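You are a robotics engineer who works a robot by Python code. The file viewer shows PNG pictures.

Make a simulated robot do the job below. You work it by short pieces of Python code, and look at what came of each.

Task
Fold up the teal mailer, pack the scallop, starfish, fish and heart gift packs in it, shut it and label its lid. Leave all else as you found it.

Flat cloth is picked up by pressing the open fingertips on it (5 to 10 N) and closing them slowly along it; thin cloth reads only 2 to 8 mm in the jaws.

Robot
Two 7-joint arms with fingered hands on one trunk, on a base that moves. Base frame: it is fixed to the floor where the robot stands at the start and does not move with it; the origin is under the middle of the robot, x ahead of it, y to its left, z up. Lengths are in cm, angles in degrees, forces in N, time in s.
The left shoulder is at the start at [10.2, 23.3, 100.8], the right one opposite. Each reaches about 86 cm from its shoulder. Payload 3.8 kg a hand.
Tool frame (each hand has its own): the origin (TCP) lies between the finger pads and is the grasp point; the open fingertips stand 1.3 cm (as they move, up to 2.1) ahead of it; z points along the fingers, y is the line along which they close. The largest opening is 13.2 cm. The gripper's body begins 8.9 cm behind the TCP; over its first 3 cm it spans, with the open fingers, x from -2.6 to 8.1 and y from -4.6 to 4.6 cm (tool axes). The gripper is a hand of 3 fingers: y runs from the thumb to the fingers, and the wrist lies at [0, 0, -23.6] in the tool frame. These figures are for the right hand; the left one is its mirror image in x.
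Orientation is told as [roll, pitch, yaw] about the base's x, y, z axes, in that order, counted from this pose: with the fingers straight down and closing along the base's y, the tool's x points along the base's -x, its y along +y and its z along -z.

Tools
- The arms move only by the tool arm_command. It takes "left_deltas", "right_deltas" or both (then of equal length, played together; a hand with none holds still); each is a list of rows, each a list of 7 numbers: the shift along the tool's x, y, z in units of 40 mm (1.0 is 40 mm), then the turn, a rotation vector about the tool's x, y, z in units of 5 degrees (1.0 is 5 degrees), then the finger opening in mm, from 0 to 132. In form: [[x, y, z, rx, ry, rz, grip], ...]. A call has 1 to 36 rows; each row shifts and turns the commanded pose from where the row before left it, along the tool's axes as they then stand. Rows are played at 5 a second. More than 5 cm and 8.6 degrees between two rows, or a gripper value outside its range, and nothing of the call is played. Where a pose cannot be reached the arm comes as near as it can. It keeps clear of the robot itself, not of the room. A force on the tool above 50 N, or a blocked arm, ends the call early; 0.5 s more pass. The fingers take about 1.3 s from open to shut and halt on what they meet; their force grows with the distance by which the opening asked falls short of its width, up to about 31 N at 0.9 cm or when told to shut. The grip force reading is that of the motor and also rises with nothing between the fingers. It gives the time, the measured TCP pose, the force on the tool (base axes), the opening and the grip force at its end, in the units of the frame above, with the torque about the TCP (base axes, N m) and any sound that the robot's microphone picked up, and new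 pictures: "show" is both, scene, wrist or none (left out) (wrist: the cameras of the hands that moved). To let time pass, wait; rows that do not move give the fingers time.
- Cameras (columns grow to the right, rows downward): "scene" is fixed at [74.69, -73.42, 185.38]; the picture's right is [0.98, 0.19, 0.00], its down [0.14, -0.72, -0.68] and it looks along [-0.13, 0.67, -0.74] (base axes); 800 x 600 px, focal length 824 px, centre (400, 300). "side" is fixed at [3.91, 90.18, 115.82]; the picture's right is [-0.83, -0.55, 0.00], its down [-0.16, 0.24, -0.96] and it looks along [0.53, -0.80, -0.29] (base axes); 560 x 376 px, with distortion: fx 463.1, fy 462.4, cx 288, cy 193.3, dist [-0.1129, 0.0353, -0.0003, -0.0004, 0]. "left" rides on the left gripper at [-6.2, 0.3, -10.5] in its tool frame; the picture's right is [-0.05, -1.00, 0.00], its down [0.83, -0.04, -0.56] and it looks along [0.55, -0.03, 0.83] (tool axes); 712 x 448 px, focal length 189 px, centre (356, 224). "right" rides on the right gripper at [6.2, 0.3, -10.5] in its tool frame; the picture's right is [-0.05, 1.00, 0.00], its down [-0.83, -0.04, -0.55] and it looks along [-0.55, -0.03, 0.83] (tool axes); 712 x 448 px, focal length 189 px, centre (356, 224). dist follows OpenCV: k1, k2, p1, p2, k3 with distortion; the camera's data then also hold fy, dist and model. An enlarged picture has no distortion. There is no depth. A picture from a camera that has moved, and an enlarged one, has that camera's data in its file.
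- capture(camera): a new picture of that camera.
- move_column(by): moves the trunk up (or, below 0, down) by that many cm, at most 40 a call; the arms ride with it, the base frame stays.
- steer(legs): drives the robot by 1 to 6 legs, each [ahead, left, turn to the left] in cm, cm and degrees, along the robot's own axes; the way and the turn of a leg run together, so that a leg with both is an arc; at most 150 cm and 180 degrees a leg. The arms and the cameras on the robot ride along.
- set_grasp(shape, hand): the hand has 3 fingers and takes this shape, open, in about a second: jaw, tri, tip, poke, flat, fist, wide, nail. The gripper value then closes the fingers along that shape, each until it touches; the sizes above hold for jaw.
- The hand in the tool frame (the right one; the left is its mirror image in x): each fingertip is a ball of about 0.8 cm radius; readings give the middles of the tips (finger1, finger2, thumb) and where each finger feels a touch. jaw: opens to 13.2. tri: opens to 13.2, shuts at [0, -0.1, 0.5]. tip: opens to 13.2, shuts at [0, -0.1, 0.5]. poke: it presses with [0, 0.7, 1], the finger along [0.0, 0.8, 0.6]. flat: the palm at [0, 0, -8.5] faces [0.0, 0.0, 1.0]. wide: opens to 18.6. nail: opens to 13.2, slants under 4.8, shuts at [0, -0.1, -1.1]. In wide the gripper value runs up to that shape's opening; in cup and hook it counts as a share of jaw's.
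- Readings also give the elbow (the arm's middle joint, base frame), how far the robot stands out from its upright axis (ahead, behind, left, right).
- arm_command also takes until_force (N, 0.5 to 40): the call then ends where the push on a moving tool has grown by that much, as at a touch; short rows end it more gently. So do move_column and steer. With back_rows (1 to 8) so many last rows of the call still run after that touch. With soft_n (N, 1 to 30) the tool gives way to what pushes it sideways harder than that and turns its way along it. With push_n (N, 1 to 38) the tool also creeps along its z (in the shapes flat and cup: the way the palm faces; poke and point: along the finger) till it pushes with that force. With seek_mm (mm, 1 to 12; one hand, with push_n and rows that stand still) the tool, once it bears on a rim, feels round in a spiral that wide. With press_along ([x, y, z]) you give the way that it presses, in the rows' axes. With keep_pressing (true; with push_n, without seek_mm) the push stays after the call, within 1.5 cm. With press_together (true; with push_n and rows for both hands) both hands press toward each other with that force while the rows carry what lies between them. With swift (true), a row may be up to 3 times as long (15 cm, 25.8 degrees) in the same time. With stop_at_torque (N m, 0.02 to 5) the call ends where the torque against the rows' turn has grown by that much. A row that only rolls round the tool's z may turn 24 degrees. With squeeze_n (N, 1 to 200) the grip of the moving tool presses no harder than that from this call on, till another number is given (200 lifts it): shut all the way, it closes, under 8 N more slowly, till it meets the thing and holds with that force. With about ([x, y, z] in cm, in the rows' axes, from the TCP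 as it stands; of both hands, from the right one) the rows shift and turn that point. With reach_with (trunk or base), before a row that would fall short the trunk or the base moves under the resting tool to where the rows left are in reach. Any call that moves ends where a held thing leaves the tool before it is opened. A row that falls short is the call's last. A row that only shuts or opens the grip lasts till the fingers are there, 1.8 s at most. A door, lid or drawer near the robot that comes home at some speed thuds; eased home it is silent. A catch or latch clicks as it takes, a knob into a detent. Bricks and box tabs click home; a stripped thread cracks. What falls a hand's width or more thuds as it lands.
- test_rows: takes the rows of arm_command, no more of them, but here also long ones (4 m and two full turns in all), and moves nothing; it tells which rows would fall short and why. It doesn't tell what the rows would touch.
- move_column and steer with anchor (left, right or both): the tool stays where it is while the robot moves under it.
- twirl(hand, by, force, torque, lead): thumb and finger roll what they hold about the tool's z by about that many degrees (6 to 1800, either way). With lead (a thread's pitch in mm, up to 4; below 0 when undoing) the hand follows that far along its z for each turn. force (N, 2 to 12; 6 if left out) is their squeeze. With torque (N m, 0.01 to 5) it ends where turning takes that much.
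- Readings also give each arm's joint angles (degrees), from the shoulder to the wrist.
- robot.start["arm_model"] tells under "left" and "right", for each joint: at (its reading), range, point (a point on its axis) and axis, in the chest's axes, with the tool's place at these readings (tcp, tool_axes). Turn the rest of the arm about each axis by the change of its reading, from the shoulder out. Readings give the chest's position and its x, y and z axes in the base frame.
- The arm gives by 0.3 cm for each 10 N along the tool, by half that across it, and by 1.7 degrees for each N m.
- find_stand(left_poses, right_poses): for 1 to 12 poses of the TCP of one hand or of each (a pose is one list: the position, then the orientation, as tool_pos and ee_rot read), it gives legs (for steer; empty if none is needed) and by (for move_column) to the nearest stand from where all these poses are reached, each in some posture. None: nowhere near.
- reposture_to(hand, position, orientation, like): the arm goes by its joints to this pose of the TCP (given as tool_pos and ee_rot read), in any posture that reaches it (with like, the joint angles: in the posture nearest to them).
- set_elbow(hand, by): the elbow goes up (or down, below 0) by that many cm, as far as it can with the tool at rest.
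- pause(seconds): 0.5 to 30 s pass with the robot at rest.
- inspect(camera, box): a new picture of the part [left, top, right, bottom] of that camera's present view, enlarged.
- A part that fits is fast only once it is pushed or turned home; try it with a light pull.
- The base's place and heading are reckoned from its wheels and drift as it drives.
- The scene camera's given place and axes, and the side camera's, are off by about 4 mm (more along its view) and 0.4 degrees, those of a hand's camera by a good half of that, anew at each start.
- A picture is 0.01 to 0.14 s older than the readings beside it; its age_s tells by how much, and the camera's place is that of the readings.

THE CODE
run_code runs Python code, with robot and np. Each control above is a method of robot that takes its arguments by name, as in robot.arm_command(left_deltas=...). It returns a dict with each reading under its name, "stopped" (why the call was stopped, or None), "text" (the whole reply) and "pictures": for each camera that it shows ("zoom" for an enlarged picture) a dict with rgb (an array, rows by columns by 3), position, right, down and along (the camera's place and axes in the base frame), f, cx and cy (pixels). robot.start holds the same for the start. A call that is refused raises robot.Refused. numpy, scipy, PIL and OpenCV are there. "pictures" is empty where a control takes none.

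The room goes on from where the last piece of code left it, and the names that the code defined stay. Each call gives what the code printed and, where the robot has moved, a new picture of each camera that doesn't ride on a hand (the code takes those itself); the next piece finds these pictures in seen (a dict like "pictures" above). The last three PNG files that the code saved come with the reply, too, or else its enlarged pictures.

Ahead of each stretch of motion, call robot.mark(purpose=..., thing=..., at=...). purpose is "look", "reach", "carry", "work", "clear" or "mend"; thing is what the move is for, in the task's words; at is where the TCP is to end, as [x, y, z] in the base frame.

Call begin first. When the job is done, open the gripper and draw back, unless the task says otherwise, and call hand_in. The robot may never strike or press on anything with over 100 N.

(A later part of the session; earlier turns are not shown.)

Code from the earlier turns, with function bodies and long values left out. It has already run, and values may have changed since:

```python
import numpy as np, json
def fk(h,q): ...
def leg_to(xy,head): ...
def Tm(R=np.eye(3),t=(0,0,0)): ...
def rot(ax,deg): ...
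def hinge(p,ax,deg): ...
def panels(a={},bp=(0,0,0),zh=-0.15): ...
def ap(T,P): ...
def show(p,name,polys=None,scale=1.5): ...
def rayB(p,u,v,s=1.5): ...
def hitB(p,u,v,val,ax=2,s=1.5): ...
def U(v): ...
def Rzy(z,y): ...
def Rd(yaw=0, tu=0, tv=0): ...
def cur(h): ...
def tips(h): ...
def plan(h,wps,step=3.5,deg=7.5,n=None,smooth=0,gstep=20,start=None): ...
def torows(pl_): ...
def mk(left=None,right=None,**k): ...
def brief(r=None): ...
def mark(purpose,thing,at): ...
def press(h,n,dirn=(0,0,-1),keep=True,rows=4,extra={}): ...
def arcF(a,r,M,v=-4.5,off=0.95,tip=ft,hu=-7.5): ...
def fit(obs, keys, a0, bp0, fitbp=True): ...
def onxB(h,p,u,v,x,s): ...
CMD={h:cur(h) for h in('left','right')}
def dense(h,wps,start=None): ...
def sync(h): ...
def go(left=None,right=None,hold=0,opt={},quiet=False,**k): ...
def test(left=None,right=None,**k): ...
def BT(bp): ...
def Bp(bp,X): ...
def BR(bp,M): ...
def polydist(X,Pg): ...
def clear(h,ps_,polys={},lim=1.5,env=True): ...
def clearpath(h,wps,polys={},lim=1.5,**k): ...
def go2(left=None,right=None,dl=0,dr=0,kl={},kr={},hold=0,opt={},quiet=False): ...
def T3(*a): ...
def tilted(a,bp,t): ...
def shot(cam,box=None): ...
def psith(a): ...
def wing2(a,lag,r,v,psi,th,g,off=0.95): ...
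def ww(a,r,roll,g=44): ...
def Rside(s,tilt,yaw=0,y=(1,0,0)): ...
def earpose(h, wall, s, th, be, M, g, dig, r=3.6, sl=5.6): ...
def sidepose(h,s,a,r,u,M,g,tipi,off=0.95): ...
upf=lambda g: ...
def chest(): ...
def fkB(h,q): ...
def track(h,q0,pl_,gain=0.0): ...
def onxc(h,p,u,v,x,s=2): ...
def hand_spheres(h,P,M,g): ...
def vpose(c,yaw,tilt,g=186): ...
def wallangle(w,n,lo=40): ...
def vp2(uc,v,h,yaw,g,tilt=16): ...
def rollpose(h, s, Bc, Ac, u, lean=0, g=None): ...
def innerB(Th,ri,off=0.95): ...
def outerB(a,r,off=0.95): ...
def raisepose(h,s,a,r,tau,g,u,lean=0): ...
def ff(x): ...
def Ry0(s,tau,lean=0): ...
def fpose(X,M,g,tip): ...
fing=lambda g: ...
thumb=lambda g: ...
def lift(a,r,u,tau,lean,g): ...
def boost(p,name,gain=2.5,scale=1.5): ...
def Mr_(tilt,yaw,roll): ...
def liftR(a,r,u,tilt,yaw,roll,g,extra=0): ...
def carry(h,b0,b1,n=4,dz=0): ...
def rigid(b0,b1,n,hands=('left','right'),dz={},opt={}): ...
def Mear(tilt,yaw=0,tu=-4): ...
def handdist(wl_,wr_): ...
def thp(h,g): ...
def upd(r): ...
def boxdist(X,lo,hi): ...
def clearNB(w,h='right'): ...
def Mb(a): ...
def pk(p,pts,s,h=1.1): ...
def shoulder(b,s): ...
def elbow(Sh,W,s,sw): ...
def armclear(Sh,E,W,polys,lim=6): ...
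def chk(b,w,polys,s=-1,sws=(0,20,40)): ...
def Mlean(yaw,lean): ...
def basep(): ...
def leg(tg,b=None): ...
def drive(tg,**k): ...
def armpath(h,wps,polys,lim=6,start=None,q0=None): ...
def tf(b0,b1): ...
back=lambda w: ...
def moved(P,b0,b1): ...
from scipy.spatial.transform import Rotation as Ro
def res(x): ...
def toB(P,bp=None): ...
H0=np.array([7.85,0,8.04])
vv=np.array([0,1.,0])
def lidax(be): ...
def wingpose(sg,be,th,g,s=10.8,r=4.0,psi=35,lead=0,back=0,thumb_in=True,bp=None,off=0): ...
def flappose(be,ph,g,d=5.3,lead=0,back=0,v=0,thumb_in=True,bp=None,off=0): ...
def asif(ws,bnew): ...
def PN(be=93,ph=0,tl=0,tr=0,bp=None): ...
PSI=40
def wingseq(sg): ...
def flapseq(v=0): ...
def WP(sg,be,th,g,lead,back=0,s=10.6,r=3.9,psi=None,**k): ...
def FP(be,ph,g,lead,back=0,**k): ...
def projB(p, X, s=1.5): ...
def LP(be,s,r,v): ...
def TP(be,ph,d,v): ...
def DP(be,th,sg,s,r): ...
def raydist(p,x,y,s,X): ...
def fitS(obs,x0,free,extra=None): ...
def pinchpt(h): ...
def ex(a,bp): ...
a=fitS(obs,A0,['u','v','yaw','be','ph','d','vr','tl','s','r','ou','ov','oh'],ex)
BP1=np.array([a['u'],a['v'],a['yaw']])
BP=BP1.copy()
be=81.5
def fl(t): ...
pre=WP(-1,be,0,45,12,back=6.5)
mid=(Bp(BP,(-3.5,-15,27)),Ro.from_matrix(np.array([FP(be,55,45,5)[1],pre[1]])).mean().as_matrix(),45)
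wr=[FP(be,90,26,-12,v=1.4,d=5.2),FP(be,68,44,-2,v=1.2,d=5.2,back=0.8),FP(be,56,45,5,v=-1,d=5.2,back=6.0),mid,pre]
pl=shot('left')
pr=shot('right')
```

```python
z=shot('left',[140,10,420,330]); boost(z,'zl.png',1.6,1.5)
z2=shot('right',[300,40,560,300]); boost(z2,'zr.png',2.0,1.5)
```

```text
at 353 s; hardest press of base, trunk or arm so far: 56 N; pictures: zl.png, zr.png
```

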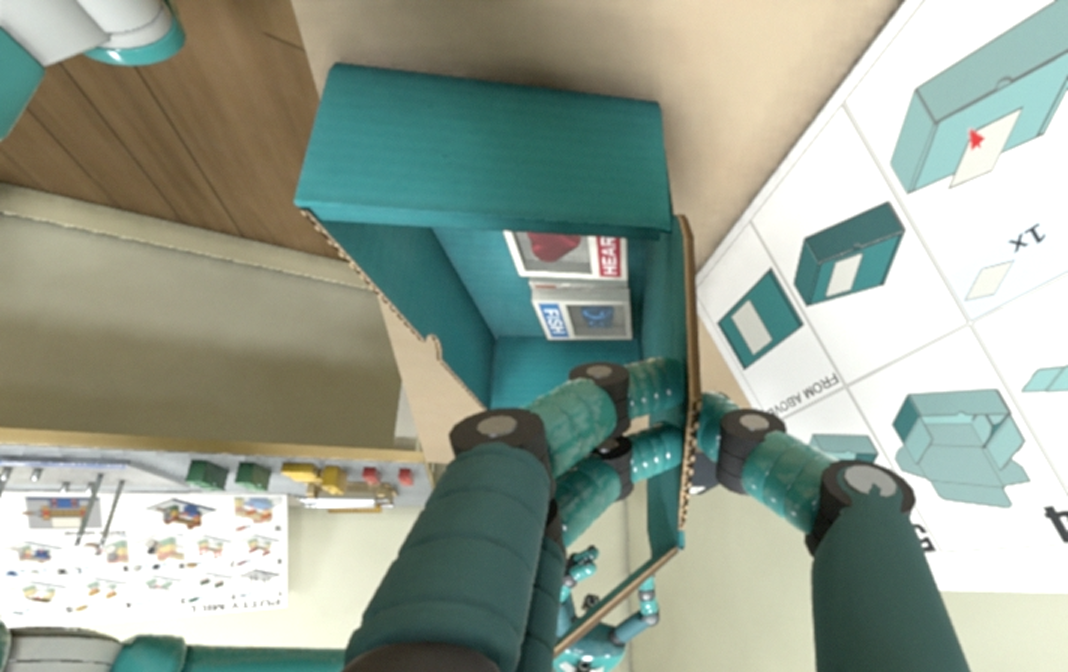

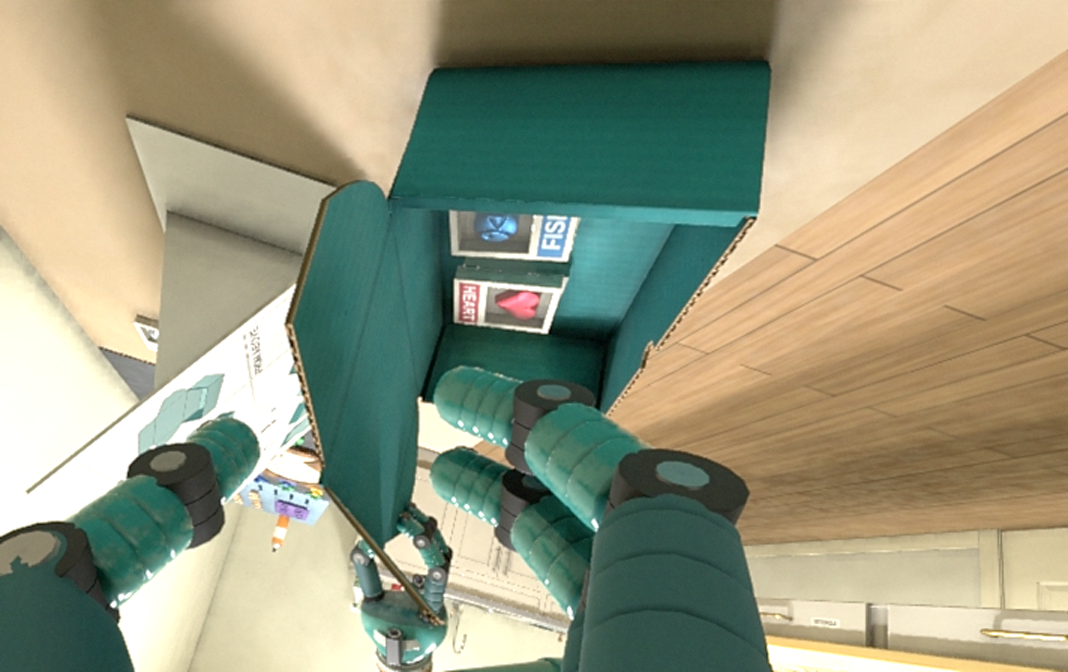

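```python
s_=1.5
obs=[(z,334,64,s_,(-7.55,11.6,-0.15),0),(z,659,102,s_,(7.55,11.6,-0.15),0),(z,294,203,s_,(-7.55,11.6,8.2),0),(z,672,226,s_,(7.55,11.6,8.2),0),
(z,681,549,s_,lambda a:LP(a['be'],14.5,0,10.3),0),
(z2,433,69,s_,(7.55,-11.6,-0.15),0),(z2,769,62,s_,(-7.55,-11.6,-0.15),0),(z2,759,212,s_,(-7.55,-11.6,8.2),0),(z2,390,196,s_,(7.55,-11.6,8.2),0),
(z2,290,322,s_,lambda a:DP(a['be'],a['tr'],-1,11.2,7.2),0),(z2,325,486,s_,lambda a:LP(a['be'],14.5,0,-10.3),0),(z2,438,621,s_,lambda a:TP(a['be'],a['ph'],7.2,-9.0),0)]
XL=pinchpt('left')
def ex(a,bp): return list(Bp(bp,DP(a['be'],a['tl'],1,a['s'],a['r']))-XL)
A0=dict(a); A0.update(tr=0,ph=50)
a=fitS(obs,A0,['u','v','yaw','be','ph','tl','tr','s','r'],ex)
BP1=np.array([a['u'],a['v'],a['yaw']])
show(pl,'l.png',PN(a['be'],a['ph'],a['tl'],a['tr'],BP1)); show(pr,'r.png',PN(a['be'],a['ph'],a['tl'],a['tr'],BP1))
```

```text
{'u': -0.03, 'v': 25.86, 'yaw': 19.55, 'be': 87.01, 'ph': 50.79, 'd': 5.21, 'vr': 1.41, 'tl': -0.56, 's': 10.55, 'r': 4.02, 'ou': 0.45, 'ov': 0.34, 'oh': -0.06, 'tr': 0.13}
res [0.33 0.39 0.13 0.05 0.11 0.22 0.32 0.12 0.13 0.17 0.14 0.1 ] [ 0.33 -0.01 -0.06  0.    0.    0.  ]
at 353 s; hardest press of base, trunk or arm so far: 56 N; pictures: l.png, r.png
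```

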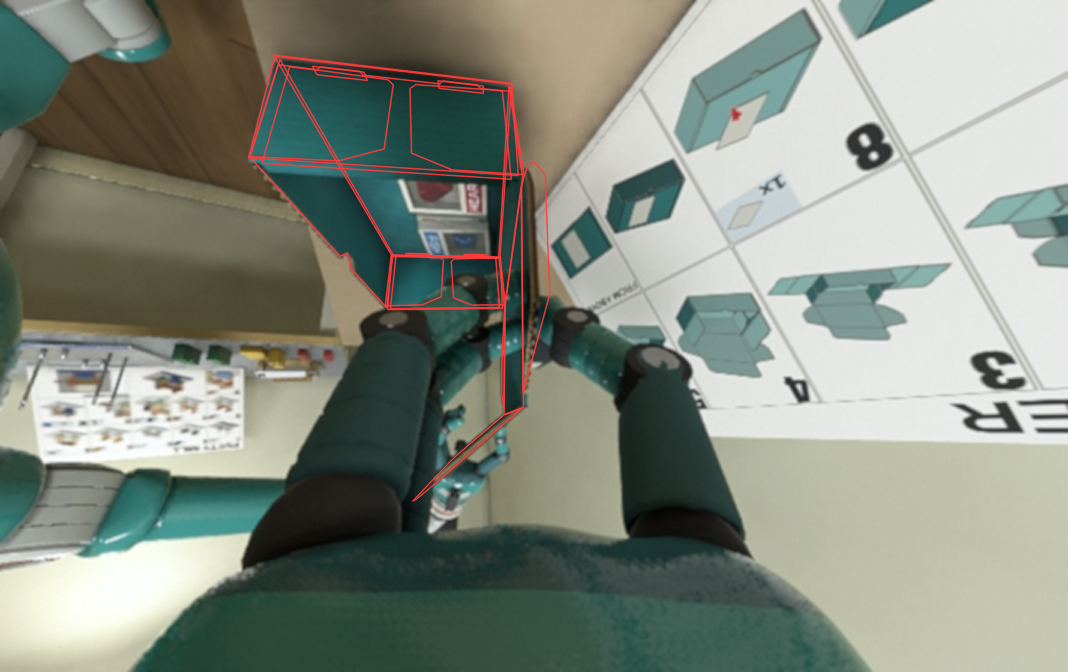

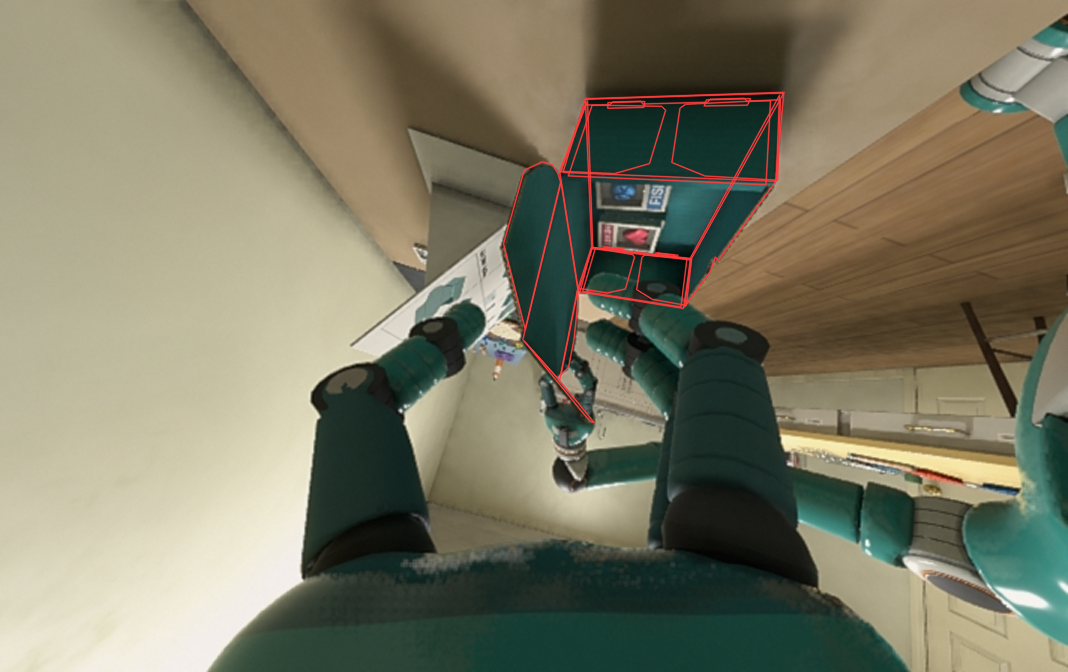

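```python
BP=BP1.copy(); be=87
def WP(sg,be,th,g,lead,back=0,s=10.55,r=4.0,psi=None,**k): return wingpose(sg,be,th,g,psi=PSI if psi is None else psi,lead=lead,thumb_in=False,back=back+0.45,s=s,r=r,**k)
def WF(sg,be,th,lead,dth=0,dv=0,g=0):
    # pinch point at wing angle th, hand turned dth farther, pressed dv inward
    P0,M0,_=WP(sg,be,th,g,lead,back=-0.45); _,M1,_=WP(sg,be,th+dth,g,lead)
    return (P0-0.45*M1[:,2]-sg*dv*BR(BP,np.eye(3))[:,1],M1,g)
wr=[WP(-1,be,0,36,12,back=3),WP(-1,be,0,34,12)]
clearpath('right',wr,PN(be,51),lim=1.5)
mark('reach','teal mailer',wr[-1][0])
r=go(right=wr,step=1.6,opt=dict(until_force=3),quiet=True); print(r['stopped'])
mark('work','teal mailer',WF(-1,be,97,-14)[0])
r=go(right=[WP(-1,be,0,0,12)],hold=1,opt=dict(squeeze_n=25))
print(toB(pinchpt('left')),toB(pinchpt('right')),DP(be,0,1,10.55,4))
ST=[(4,12,7,0.2),(11,11,10,0.35),(20,8,10,0.4),(30,5,8,0.35),(42,1,5,0.27)]
wl=[WF(1,be,t,l,d,x) for t,l,d,x in ST]; wr=[WF(-1,be,t,l,d,x) for t,l,d,x in ST]
test(left=wl,right=wr)
```

```text
right {'Dr': (1.3, 'thtip', '4/5')}
None
right 3 rows; off by [ 0.18  0.22 -0.1 ] 0.2 deg
stopped: None
   left_mean force: [0.18, 0.29, 0.45]
   left_touch: [[-1.17, 0.2, 0.5], [1.08, 0.2, 0.52], [-0.05, -0.1, 0.26]]
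   right_mean force: [-0.2, 0.05, 0.13]
   right_touch: [[1.15, 0.07, 0.62], [-1.07, 0.03, 0.46], [0.02, -0.31, 0.14]]
   right joints allow a turn about the tool's z of: [340.0, -20.0]
   hardest press of base, trunk or arm so far: 56 N
   stops so far: 1
left [ 1.86 42.18 18.95] z [ 0.35 -0.54 -0.76] y [-0.89 -0.43 -0.11] F [ 0.1  -0.02  0.1 ] T [ 0.03  0.05 -0.05] open 0.0 gf 25.0 q [  93   61  -46   75  109  -76 -141] elb [-34.64  59.22  28.8 ]
right [11.87 14.55 18.81] z [ 0.02  0.67 -0.74] y [-0.96 -0.2  -0.21] F [-1.36  0.87 -0.6 ] T [-0.05  0.08  0.04] open 0.16 gf 24.9 q [ 106   68  -74   78  125  -59 -152] elb [ -9.28 -23.23  35.03]
[ 7.34 14.47 18.6 ] [  7.7  -14.43  18.54] [ 7.3  14.5  18.58]
4 rows: ['every row is in reach']
at 359 s; hardest press of base, trunk or arm so far: 56 N; pictures: scene, side
```

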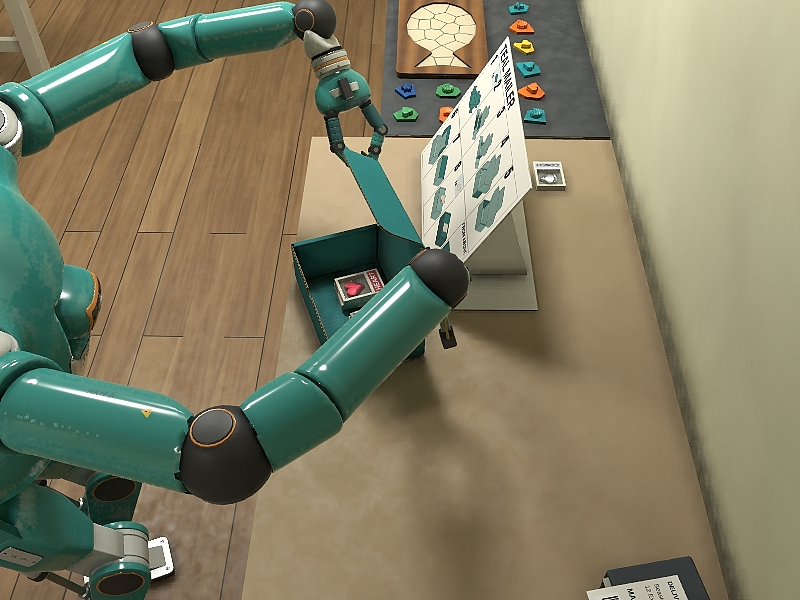

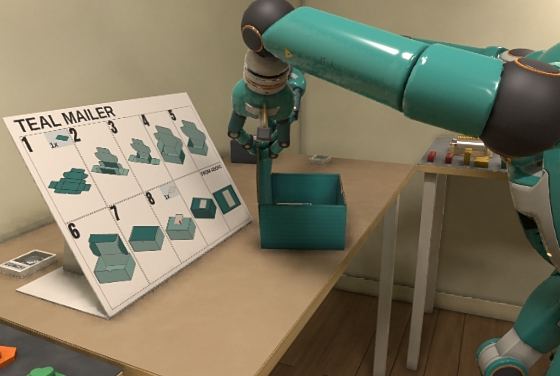

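```python
r=go(left=wl,right=wr,step=0.6,deg=4,opt=dict(until_force=30))
print(toB(pinchpt('left')),toB(pinchpt('right')),DP(be,42,1,10.55,4))
pl=shot('left'); show(pl,'l.png',PN(be,51,42,42)); pr=shot('right'); show(pr,'r.png',PN(be,51,42,42))
```

```text
left 12 rows; off by [ 0.03 -0.05  0.18] 0.2 deg
right 12 rows; off by [0.17 0.03 0.21] 0.2 deg
stopped: None
   left_touch: [[-1.14, 0.07, 0.56], [1.13, 0.12, 0.54], [0.06, -0.25, 0.47]]
   right_touch: [[1.08, -0.05, 0.46], [-1.25, 0.12, 0.45], [0.02, -0.19, 0.22]]
   left joints allow a turn about the tool's z of: [100.0, -270.0]
   right joints allow a turn about the tool's z of: [280.0, -90.0]
   hardest press of base, trunk or arm so far: 56 N
   stops so far: 1
left [-0.34 39.9  18.95] z [ 0.64 -0.23 -0.74] y [-0.38 -0.92 -0.05] F [-0.49  2.23 -0.9 ] T [0.03 0.03 0.05] open 0.0 gf 25.4 q [ 93  72 -54 108  79 -60 -70] elb [-39.53  61.98  31.23]
right [ 8.76 14.74 18.98] z [ 0.35  0.58 -0.74] y [-0.88  0.47 -0.05] F [ 1.5  -3.34 -0.5 ] T [0.04 0.06 0.01] open 0.22 gf 24.6 q [119  77 -91 106  92 -40 -75] elb [-11.94 -25.91  39.67]
[ 4.7  13.22 18.64] [  4.83 -13.32  18.73] [ 4.63 13.47 18.44]
at 363 s; hardest press of base, trunk or arm so far: 56 N; pictures: scene, side, l.png, r.png
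```

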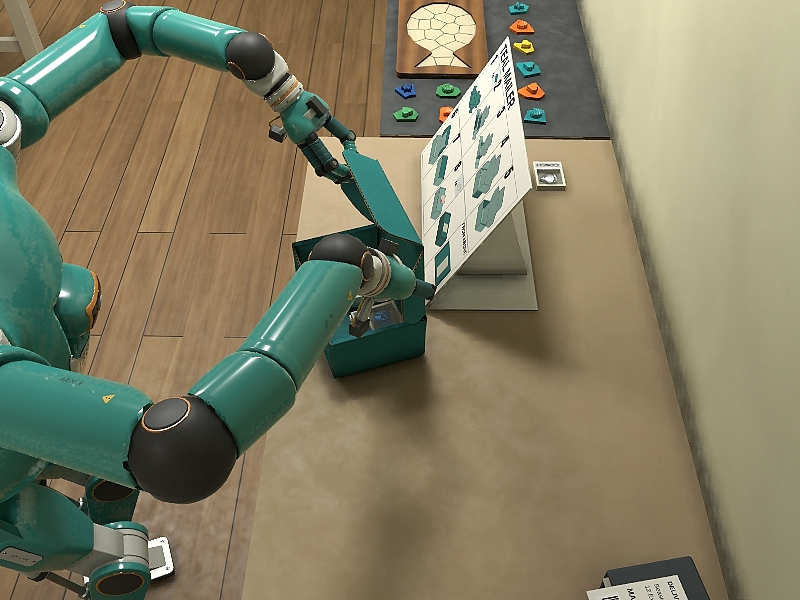

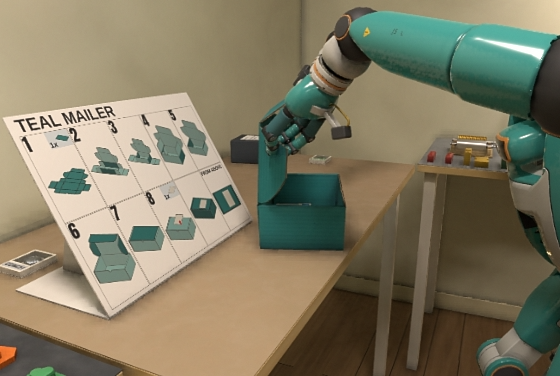

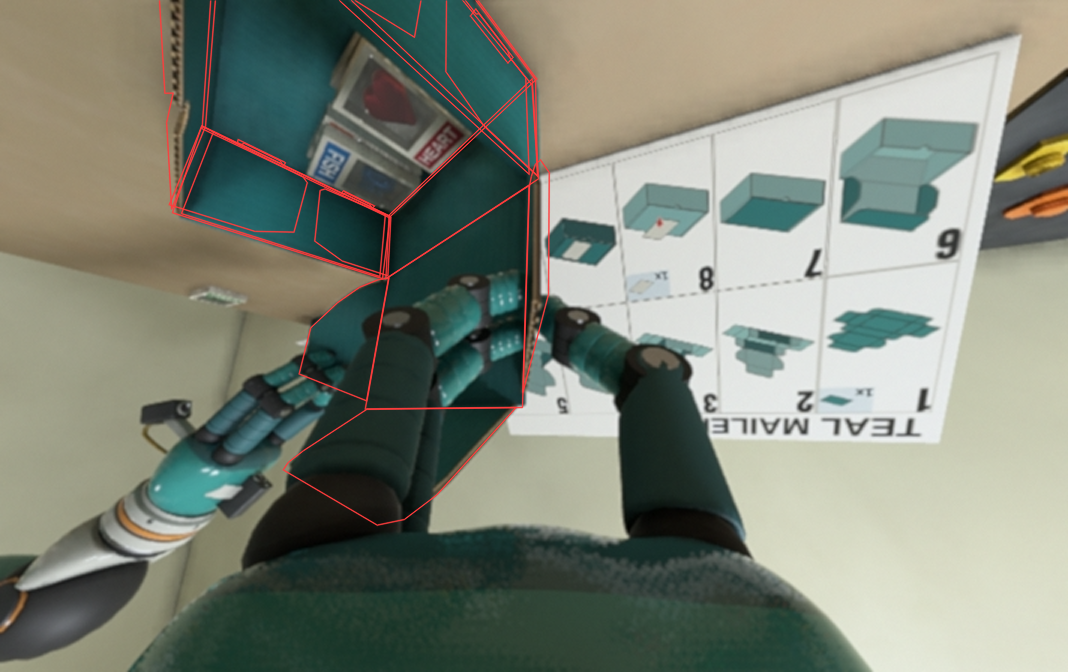

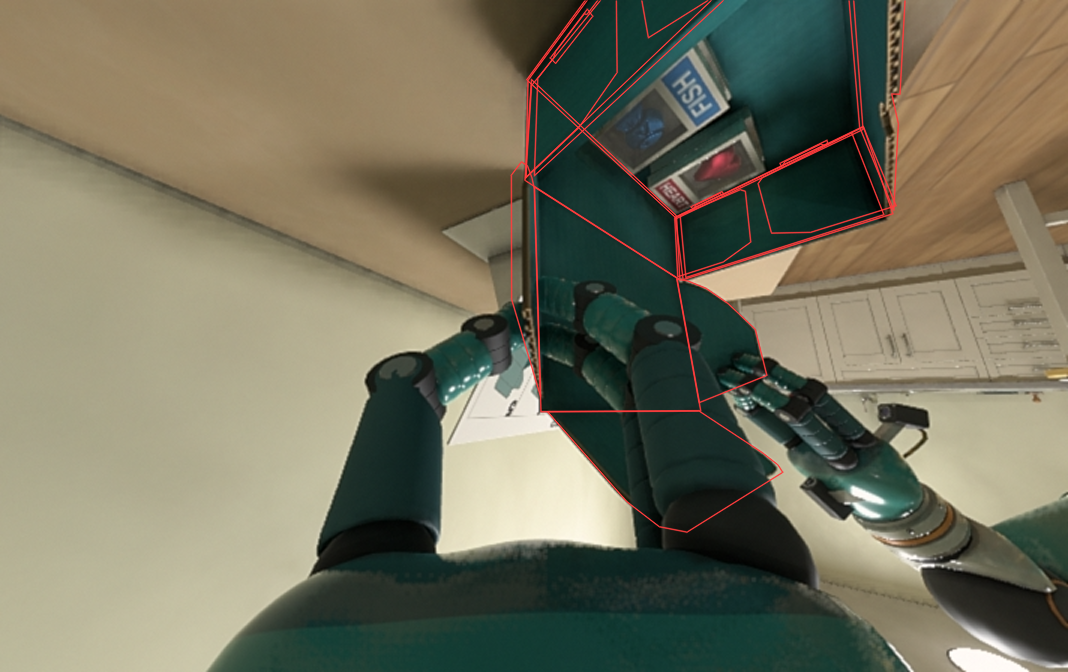

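```python
ST=[(55,-2,3,0.15),(68,-5,2,0.1),(82,-8,1,0.08),(97,-12,0,0.05)]
wl=[WF(1,be,t,l,d,x) for t,l,d,x in ST]; wr=[WF(-1,be,t,l,d,x) for t,l,d,x in ST]
LW=[(b,) for b in (75,62,50,38)]
test(left=wl+[WF(1,b,96,-12) for b, in LW],right=wr+[WF(-1,b,96,-12) for b, in LW])
print(clear('right',wr[-1],{k:v for k,v in PN(be,51,97,97).items() if k!='Dr'},lim=3),handdist(wl[-1],wr[-1]))
r=go(left=wl,right=wr,step=0.8,deg=5,opt=dict(until_force=20))
print(toB(pinchpt('left')),toB(pinchpt('right')),DP(be,97,1,10.55,4))
pl=shot('left'); show(pl,'l.png',PN(be,51,97,97)); pr=shot('right'); show(pr,'r.png',PN(be,51,97,97))
```

```text
8 rows: ['every row is in reach']
{'L': (2.1, 'f2tip'), 'T': (1.6, 'f2p')} (10.5, 'f1p', 'f1p')
left 9 rows; off by [0.1  0.06 0.08] 0.1 deg
right 9 rows; off by [0.26 0.01 0.08] 0.2 deg
stopped: None
   left_touch: [[-1.15, 0.25, 0.43], [1.21, 0.19, 0.42], [-0.12, -0.1, 0.46]]
   right_touch: [[1.11, 0.1, 0.38], [-1.21, 0.12, 0.35], [-0.02, -0.16, 0.31]]
   left joints allow a turn about the tool's z of: [180.0, -220.0]
   right joints allow a turn about the tool's z of: [270.0, -200.0]
   hardest press of base, trunk or arm so far: 56 N
   stops so far: 1
left [-0.43 36.37 18.77] z [ 0.69  0.11 -0.71] y [ 0.31 -0.94  0.16] F [-1.79  2.38  1.8 ] T [0.04 0.05 0.03] open 0.0 gf 25.4 q [ 97  58 -56 116  53 -84  -9] elb [-33.51  58.24  30.01]
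right [ 6.44 17.43 18.77] z [ 0.61  0.35 -0.71] y [-0.35  0.92  0.16] F [ 2.01 -3.34 -0.4 ] T [-0.01  0.    0.  ] open 0.14 gf 24.5 q [123  66 -91 116  61 -62   1] elb [ -9.85 -20.34  40.69]
[ 3.42 10.01 18.44] [  3.51 -10.07  18.49] [ 3.33 10.01 18.37]
at 365 s; hardest press of base, trunk or arm so far: 56 N; pictures: scene, side, l.png, r.png
```

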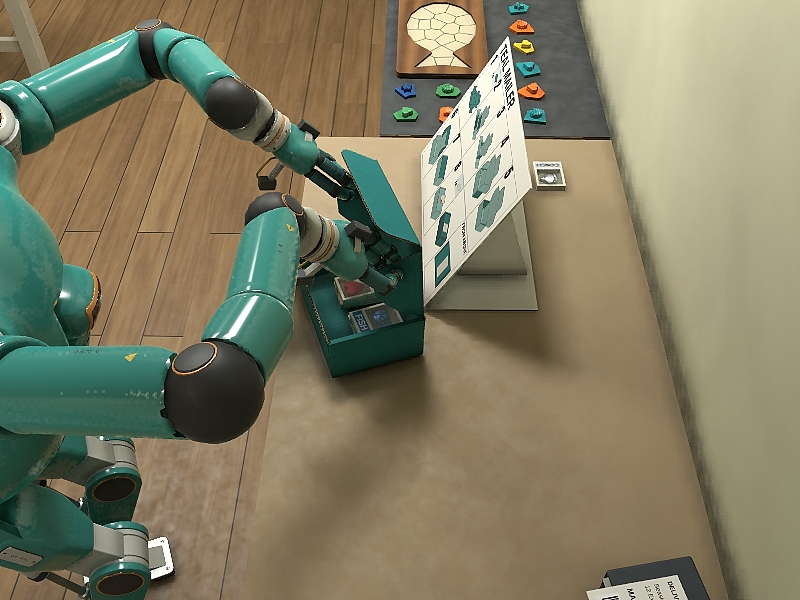

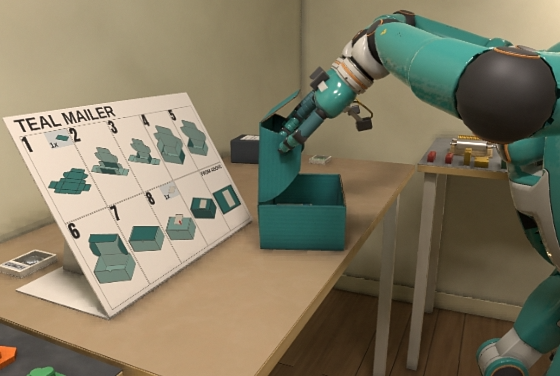

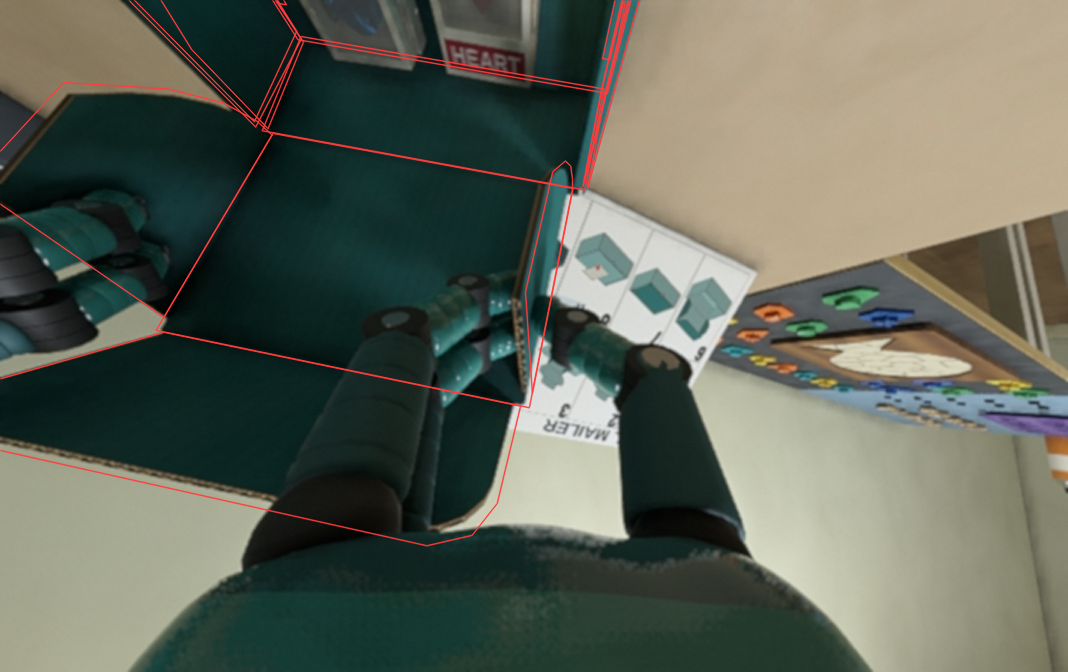

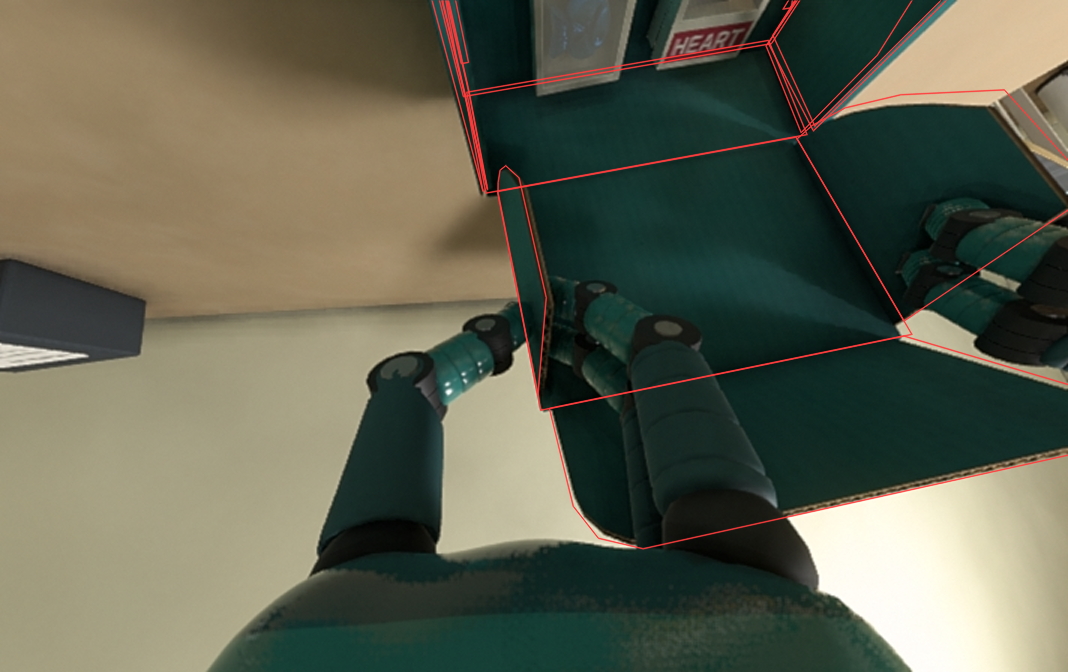

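```python
def WL(sg,b,th=96,lead=-12,db=0,ds=0,g=0,back=0):
    P0,M0,_=WP(sg,b,th,g,lead,back=-0.45,s=10.55-ds); _,M1,_=WP(sg,b-db,th,g,lead)
    return (P0-(0.45+back)*M1[:,2],M1,g)
ST=[(80,2,0.1),(71,3,0.15),(62,3,0.15)]
wl=[WL(1,b,db=d,ds=x) for b,d,x in ST]; wr=[WL(-1,b,db=d,ds=x) for b,d,x in ST]
mark('work','teal mailer',WL(-1,38)[0])
r=go(left=wl,right=wr,step=0.8,deg=4,opt=dict(until_force=12))
pl=shot('left'); show(pl,'l.png',PN(62,51,97,97)); pr=shot('right'); show(pr,'r.png',PN(62,51,97,97))
```

```text
left 8 rows; off by [0.03 0.09 0.16] 0.1 deg
right 8 rows; off by [0.18 0.14 0.16] 0.4 deg
stopped: None
   left_touch: [[-1.07, 0.17, 0.41], [1.17, 0.24, 0.34], [0.06, -0.12, 0.53]]
   right_touch: [[1.01, 0.11, 0.34], [-1.25, 0.13, 0.39], [0.04, -0.2, 0.39]]
   left joints allow a turn about the tool's z of: [240.0, -230.0]
   right joints allow a turn about the tool's z of: [260.0, -240.0]
   hardest press of base, trunk or arm so far: 56 N
   stops so far: 1
left [-4.31 35.19 15.66] z [ 0.93  0.18 -0.31] y [ 0.23 -0.97  0.12] F [-1.03  1.52  0.4 ] T [-0.01  0.08  0.05] open 0.0 gf 24.8 q [ 84  59 -68 136   4 -88   6] elb [-35.75  59.31  23.55]
right [ 2.63 16.11 15.66] z [ 0.84  0.45 -0.3 ] y [-0.43  0.89  0.12] F [ 1.08 -1.83  2.2 ] T [-0.03  0.04 -0.05] open 0.14 gf 24.8 q [108  64 -97 136   6 -81  26] elb [ -8.29 -20.56  33.76]
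at 368 s; hardest press of base, trunk or arm so far: 56 N; pictures: scene, side, l.png, r.png
```

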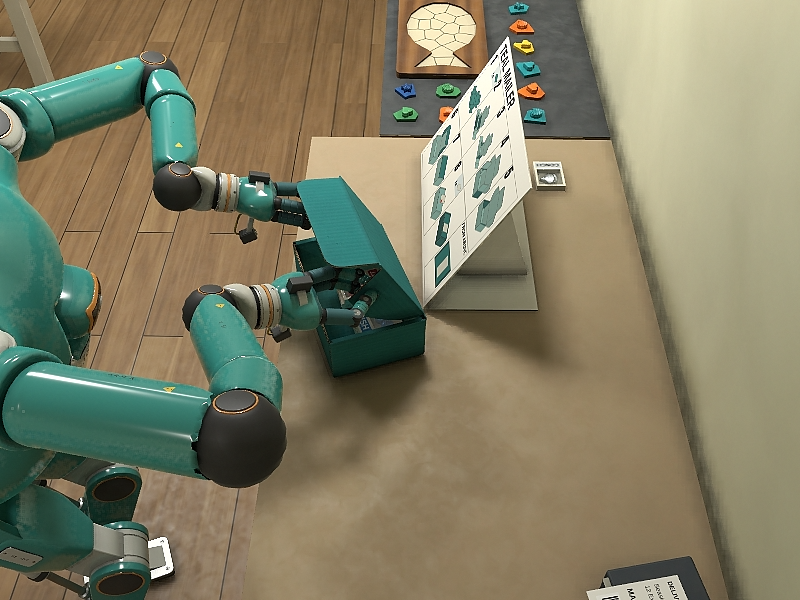

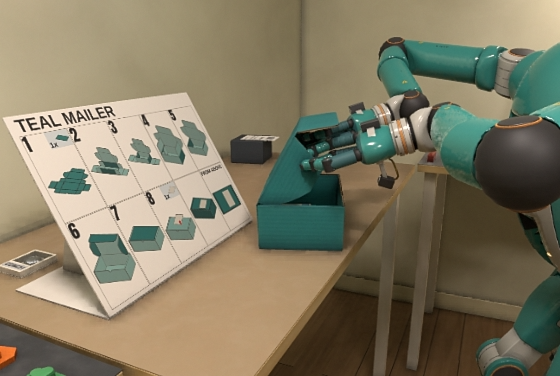

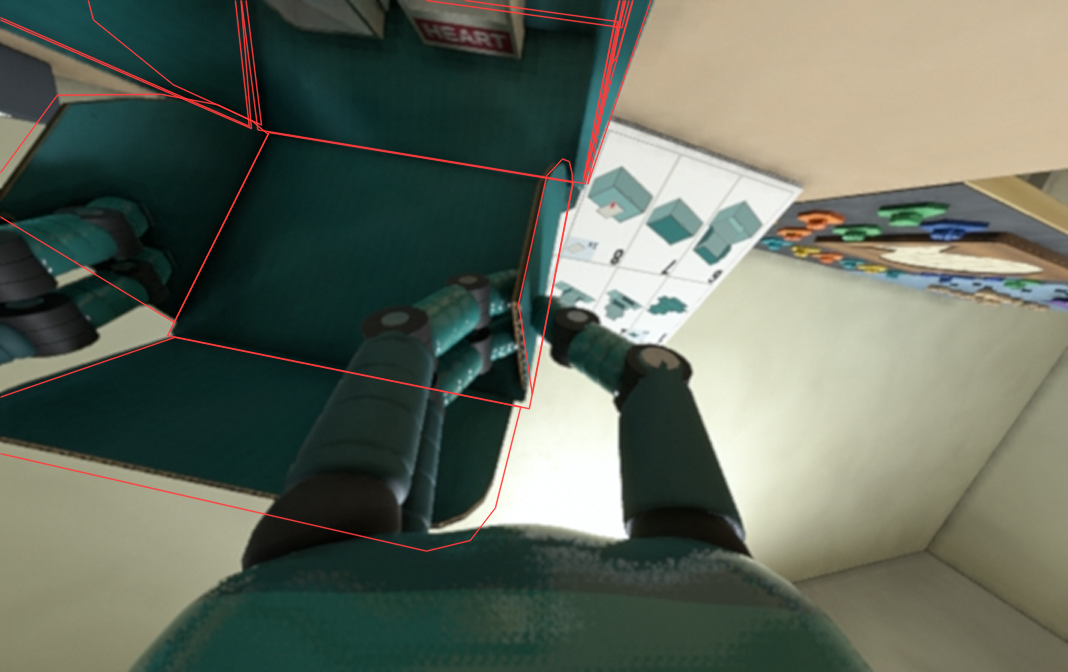

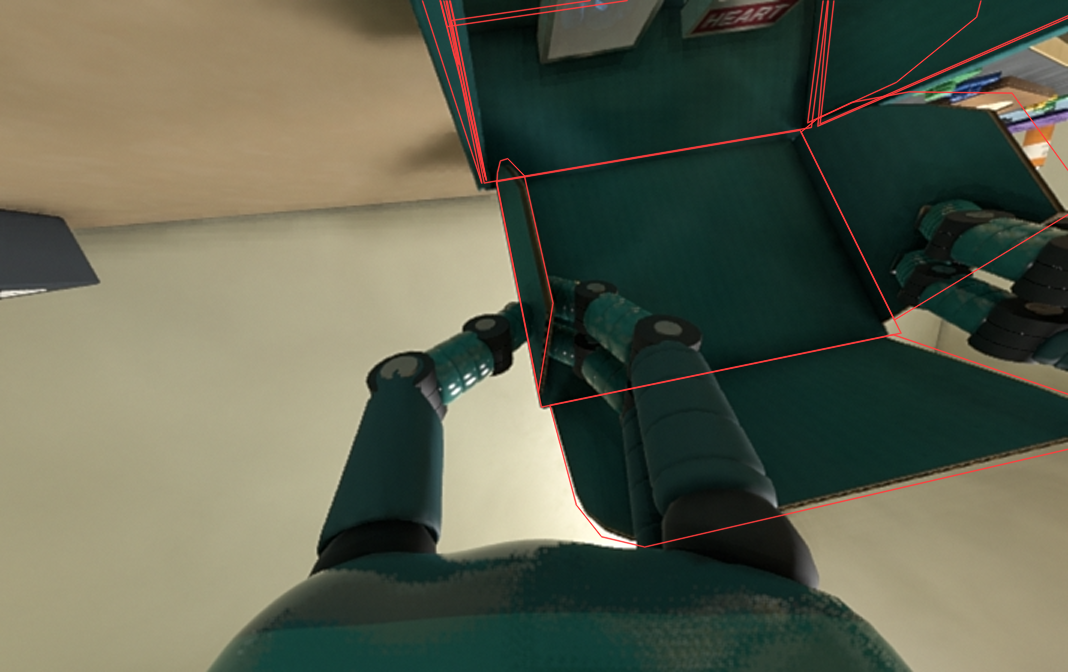

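```python
ST=[(54,2,0.1),(46,0,0.1),(38,-2,0.05)]
wl=[WL(1,b,db=d,ds=x) for b,d,x in ST]; wr=[WL(-1,b,db=d,ds=x) for b,d,x in ST]
test(left=wl,right=wr); armpath('right',wr,{}); armpath('left',wl,{})
print(clear('right',wr[-1],{k:v for k,v in PN(38,51,97,97).items() if k!='Dr'},lim=3))
r=go(left=wl,right=wr,step=0.8,deg=4,opt=dict(until_force=8))
pl=shot('left'); show(pl,'l.png',PN(38,51,97,97)); pr=shot('right'); show(pr,'r.png',PN(38,51,97,97))
```

```text
2 rows: ['every row is in reach']
right arm {} | last q [  95.   55. -108.  132.  -30.  -97.   31.] elbow [ -8. -18.  26.] min elbow h 26 qmin [  95.   55. -108.  132.  -30.  -97.   29.] qmax [ 102.   60. -102.  136.  -13.  -90.   31.]
left arm {} | last q [ 73.  53. -82. 132. -36. -91.  12.] elbow [-38.  58.  17.] min elbow h 17 qmin [ 73.  53. -82. 132. -36. -91.   9.] qmax [ 78.  56. -75. 136. -16. -90.  12.]
{'F': (1.4, 'f1p'), 'L': (2.1, 'f2tip'), 'T': (1.4, 'f2p'), 'eFr': (2.4, 'f1tip'), 'Or': (2.2, 'f1tip'), 'Ir': (2.0, 'f1tip')}
left 6 rows; off by [-0.03 -0.03  0.06] 0.3 deg
right 6 rows; off by [0.07 0.23 0.31] 0.5 deg
stopped: None
   left_touch: [[-1.28, 0.15, 0.4], [1.11, 0.19, 0.35], [0.03, -0.05, 0.5]]
   right_touch: [[1.19, 0.12, 0.43], [-1.24, 0.08, 0.36], [0.04, -0.16, 0.38]]
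   left joints allow a turn about the tool's z of: [250.0, -240.0]
   right joints allow a turn about the tool's z of: [250.0, -240.0]
   hardest press of base, trunk or arm so far: 56 N
   stops so far: 1
left [-6.58 34.28 11.43] z [0.98 0.2  0.02] y [ 0.2  -0.98  0.08] F [-0.36  2.41  0.5 ] T [-0.02 -0.05  0.08] open 0.0 gf 24.8 q [ 73  53 -82 132 -36 -91  12] elb [-37.61  57.8   16.59]
right [ 0.31 15.41 11.68] z [0.89 0.46 0.02] y [-0.46  0.88  0.08] F [ 0.73 -2.58  3.3 ] T [-0.01 -0.08 -0.04] open 0.14 gf 25.1 q [  96   55 -107  132  -30  -97   31] elb [ -7.72 -18.42  25.59]
at 370 s; hardest press of base, trunk or arm so far: 56 N; pictures: scene, side, l.png, r.png
```

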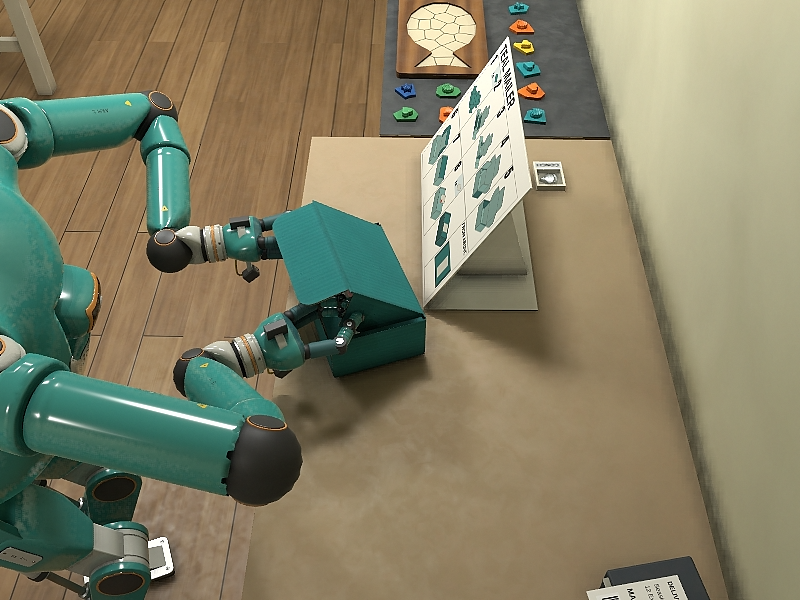

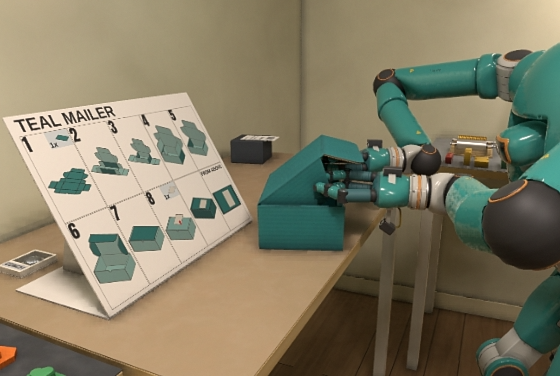

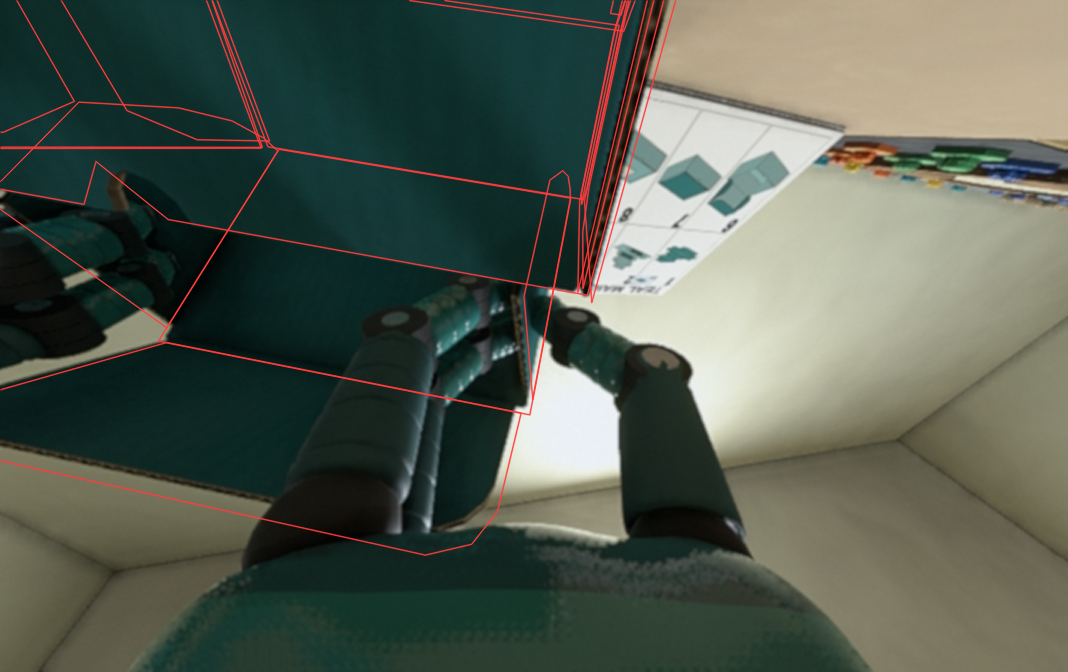

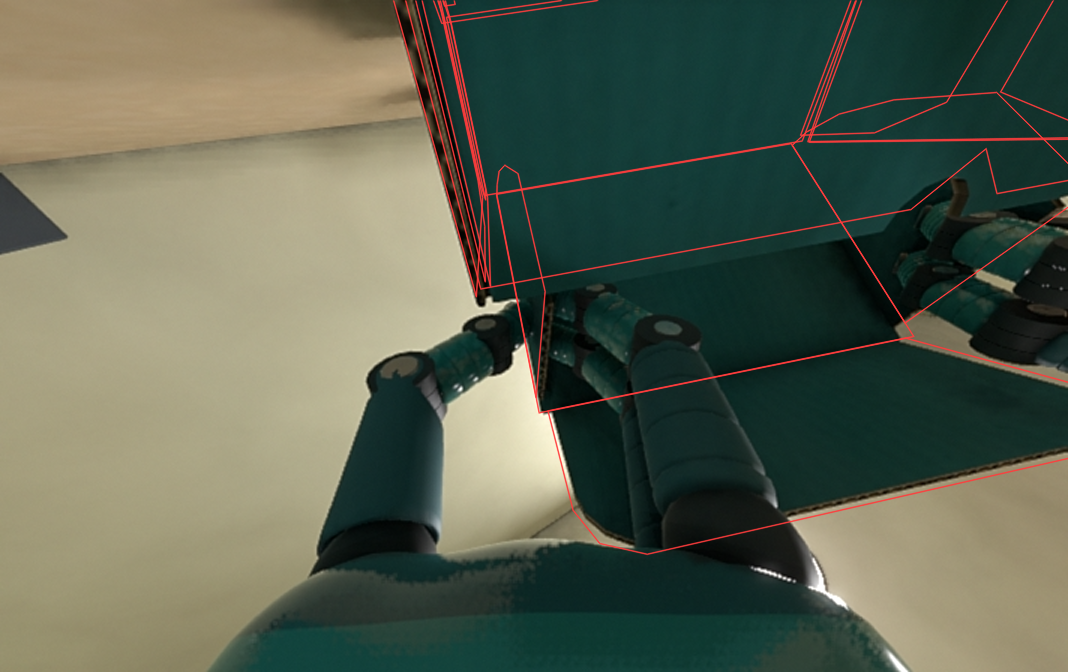

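```python
def straddle(be,ph,s=12.0,d=4.2,v=2.0,oa=0,ob=0,A=None,yawt=0):
    es,er=lidax(be); t=np.radians(ph)
    wv=es*np.cos(t)+er*np.sin(t); n=-es*np.sin(t)+er*np.cos(t)
    B=H0+s*es-(0.95+ob)*er+v*vv
    if A is None: A=H0+14.5*es+d*wv-(0.95+oa)*n+v*vv
    else: A=np.array([A[0],v,A[1]])
    y=(B-A); L=np.linalg.norm(y); y/=L
    x=vv.copy(); z=np.cross(x,y)
    M=np.c_[x,y,z]
    P=(A+B)/2-0.46*z+0.08*y
    return (Bp(BP,P),BR(BP,M),(L-1.75)*10)
s0=straddle(38.5,51,oa=0.5,ob=0.15); print(toB(s0[0]),s0[2],BR((0,0,-BP[2]),s0[1])[:,2])
e0=WL(-1,38,th=92,db=-2,g=24); e1=WL(-1,38,th=92,db=-4,g=26,back=4.0)
def slerp(M0,M1,t): return M0@Ro.from_rotvec(Ro.from_matrix(M0.T@M1).as_rotvec()*t).as_matrix()
e2=(Bp(BP,(-9,-18,13.5)),slerp(e1[1],s0[1],0.15),34)
e3=(Bp(BP,(-8,-15,21.5)),slerp(e1[1],s0[1],0.6),50)
e4=(s0[0]+[0,0,4]-2*BR(BP,np.eye(3))[:,1],s0[1],s0[2])
W=[e0,e1,e2,e3,e4,s0]
P38=PN(38.5,52,89,89)
test(right=W); armpath('right',W,P38); clearpath('right',W[1:],P38,lim=2.5,start=e0[:2])
print(handdist((cur('left')[0],cur('left')[1],0),s0))
tk=[straddle(38,p_) for p_ in (60,75,90,100,107)]+[straddle(b,107) for b in (32,27,22)]
test(right=W+tk); armpath('right',W+tk,{})
for w_,(b,p_) in zip(tk,[(38,60),(38,75),(38,90),(38,100),(38,107),(32,107),(27,107),(22,107)]): print(b,p_,round(w_[2]),clear('right',w_,PN(b,p_,89,89),lim=1.5))
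def Mstop(el,ba=0):
    b=np.array([np.sin(np.radians(ba)),np.cos(np.radians(el))*np.cos(np.radians(ba)),np.sin(np.radians(el))*np.cos(np.radians(ba))])
    z=-b; x=np.array([1.,0,0]); x-=z*(x@z); x/=np.linalg.norm(x)
    return BR(BP,np.c_[x,np.cross(z,x),z])
for el,ba,v_ in [(30,0,5),(25,5,5),(30,8,5),(35,8,6)]:
    w_=(Bp(BP,(9.95,v_,5.8)),Mstop(el,ba),0); print(el,ba,clear('left',w_,P38,lim=2.5))
```

```text
[-4.23  2.   17.41] 54.072224409349644 [-0.17  0.   -0.99]
14 rows: ['right hand would fall short: row 3, 4, 5, 6, 7, 8, 9 (row 3: joint 4 at its end (1 is at the shoulder); short by 1.9 cm and 5.0 degrees; another posture of the arm reaches the last pose; with reach_with the robot looks for a place from which the rows are in reach)']
right arm {} | last q [ 114.   27.  -59.   64.   95. -110.   63.] elbow [-9. -0. 33.] min elbow h 27 qmin [  95.   27. -111.   64.  -32. -114.   28.] qmax [116.  68. -58. 152.  97. -97.  63.]
right {'F': (1.3, 'f1p', '0/31'), 'L': (0.1, 'f1tip', '31/31'), 'T': (0.5, 'f2m', '5/31'), 'eFr': (2.2, 'f1tip', '0/31'), 'Or': (1.9, 'f1tip', '0/31'), 'Ir': (1.7, 'f1tip', '0/31'), 'Dr': (-0.4, 'thtip', '0/31')}
(4.7, 'f2p', 'thtip')
19 rows: ['right hand would fall short: row 3, 4, 5, 6, 7, 8, 9 (row 3: joint 4 at its end (1 is at the shoulder); short by 1.9 cm and 5.0 degrees; another posture of the arm reaches the last pose; with reach_with the robot looks for a place from which the rows are in reach)']
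right arm {} | last q [108.  37. -77. 119.  45. -97. 103.] elbow [-7. -6. 30.] min elbow h 27 qmin [  95.   28. -111.   64.  -32. -114.   28.] qmax [116.  68. -57. 152.  97. -95. 103.]
38 60 51 {'L': (-0.0, 'f2tip'), 'T': (-0.1, 'thtip')}
38 75 48 {'L': (-0.0, 'f1tip'), 'T': (-0.1, 'thtip')}
38 90 44 {'L': (-0.0, 'f1tip'), 'T': (-0.1, 'thtip')}
38 100 42 {'L': (-0.0, 'f1tip'), 'T': (-0.1, 'thtip')}
38 107 39 {'L': (-0.0, 'f1tip'), 'T': (-0.1, 'thtip')}
32 107 39 {'L': (-0.0, 'f1tip'), 'T': (-0.1, 'thtip')}
27 107 39 {'L': (-0.0, 'f2tip'), 'T': (-0.1, 'thtip')}
22 107 39 {'F': (0.7, 'thd'), 'L': (-0.0, 'f1tip'), 'T': (-0.1, 'thtip')}
30 0 {'B': (-0.1, 'f1d'), 'L': (-0.1, 'f1d'), 'eBl': (1.0, 'thp'), 'Ol': (1.3, 'thp'), 'Il': (1.8, 'thp'), 'Dl': (2.0, 'cam')}
25 5 {'B': (-0.0, 'f1d'), 'L': (-0.0, 'f1d'), 'eBl': (1.4, 'thp'), 'Ol': (1.7, 'thp'), 'Il': (2.2, 'thp')}
30 8 {'B': (-0.0, 'f1d'), 'L': (-0.0, 'f1d'), 'eBl': (1.6, 'thp'), 'Ol': (1.9, 'thp'), 'Il': (2.4, 'thp')}
35 8 {'B': (-0.0, 'f1d'), 'L': (-0.0, 'f1d'), 'eBl': (1.5, 'thm'), 'Ol': (1.8, 'thp'), 'Il': (2.3, 'thm')}
at 370 s; hardest press of base, trunk or arm so far: 56 N; pictures: scene, side
```

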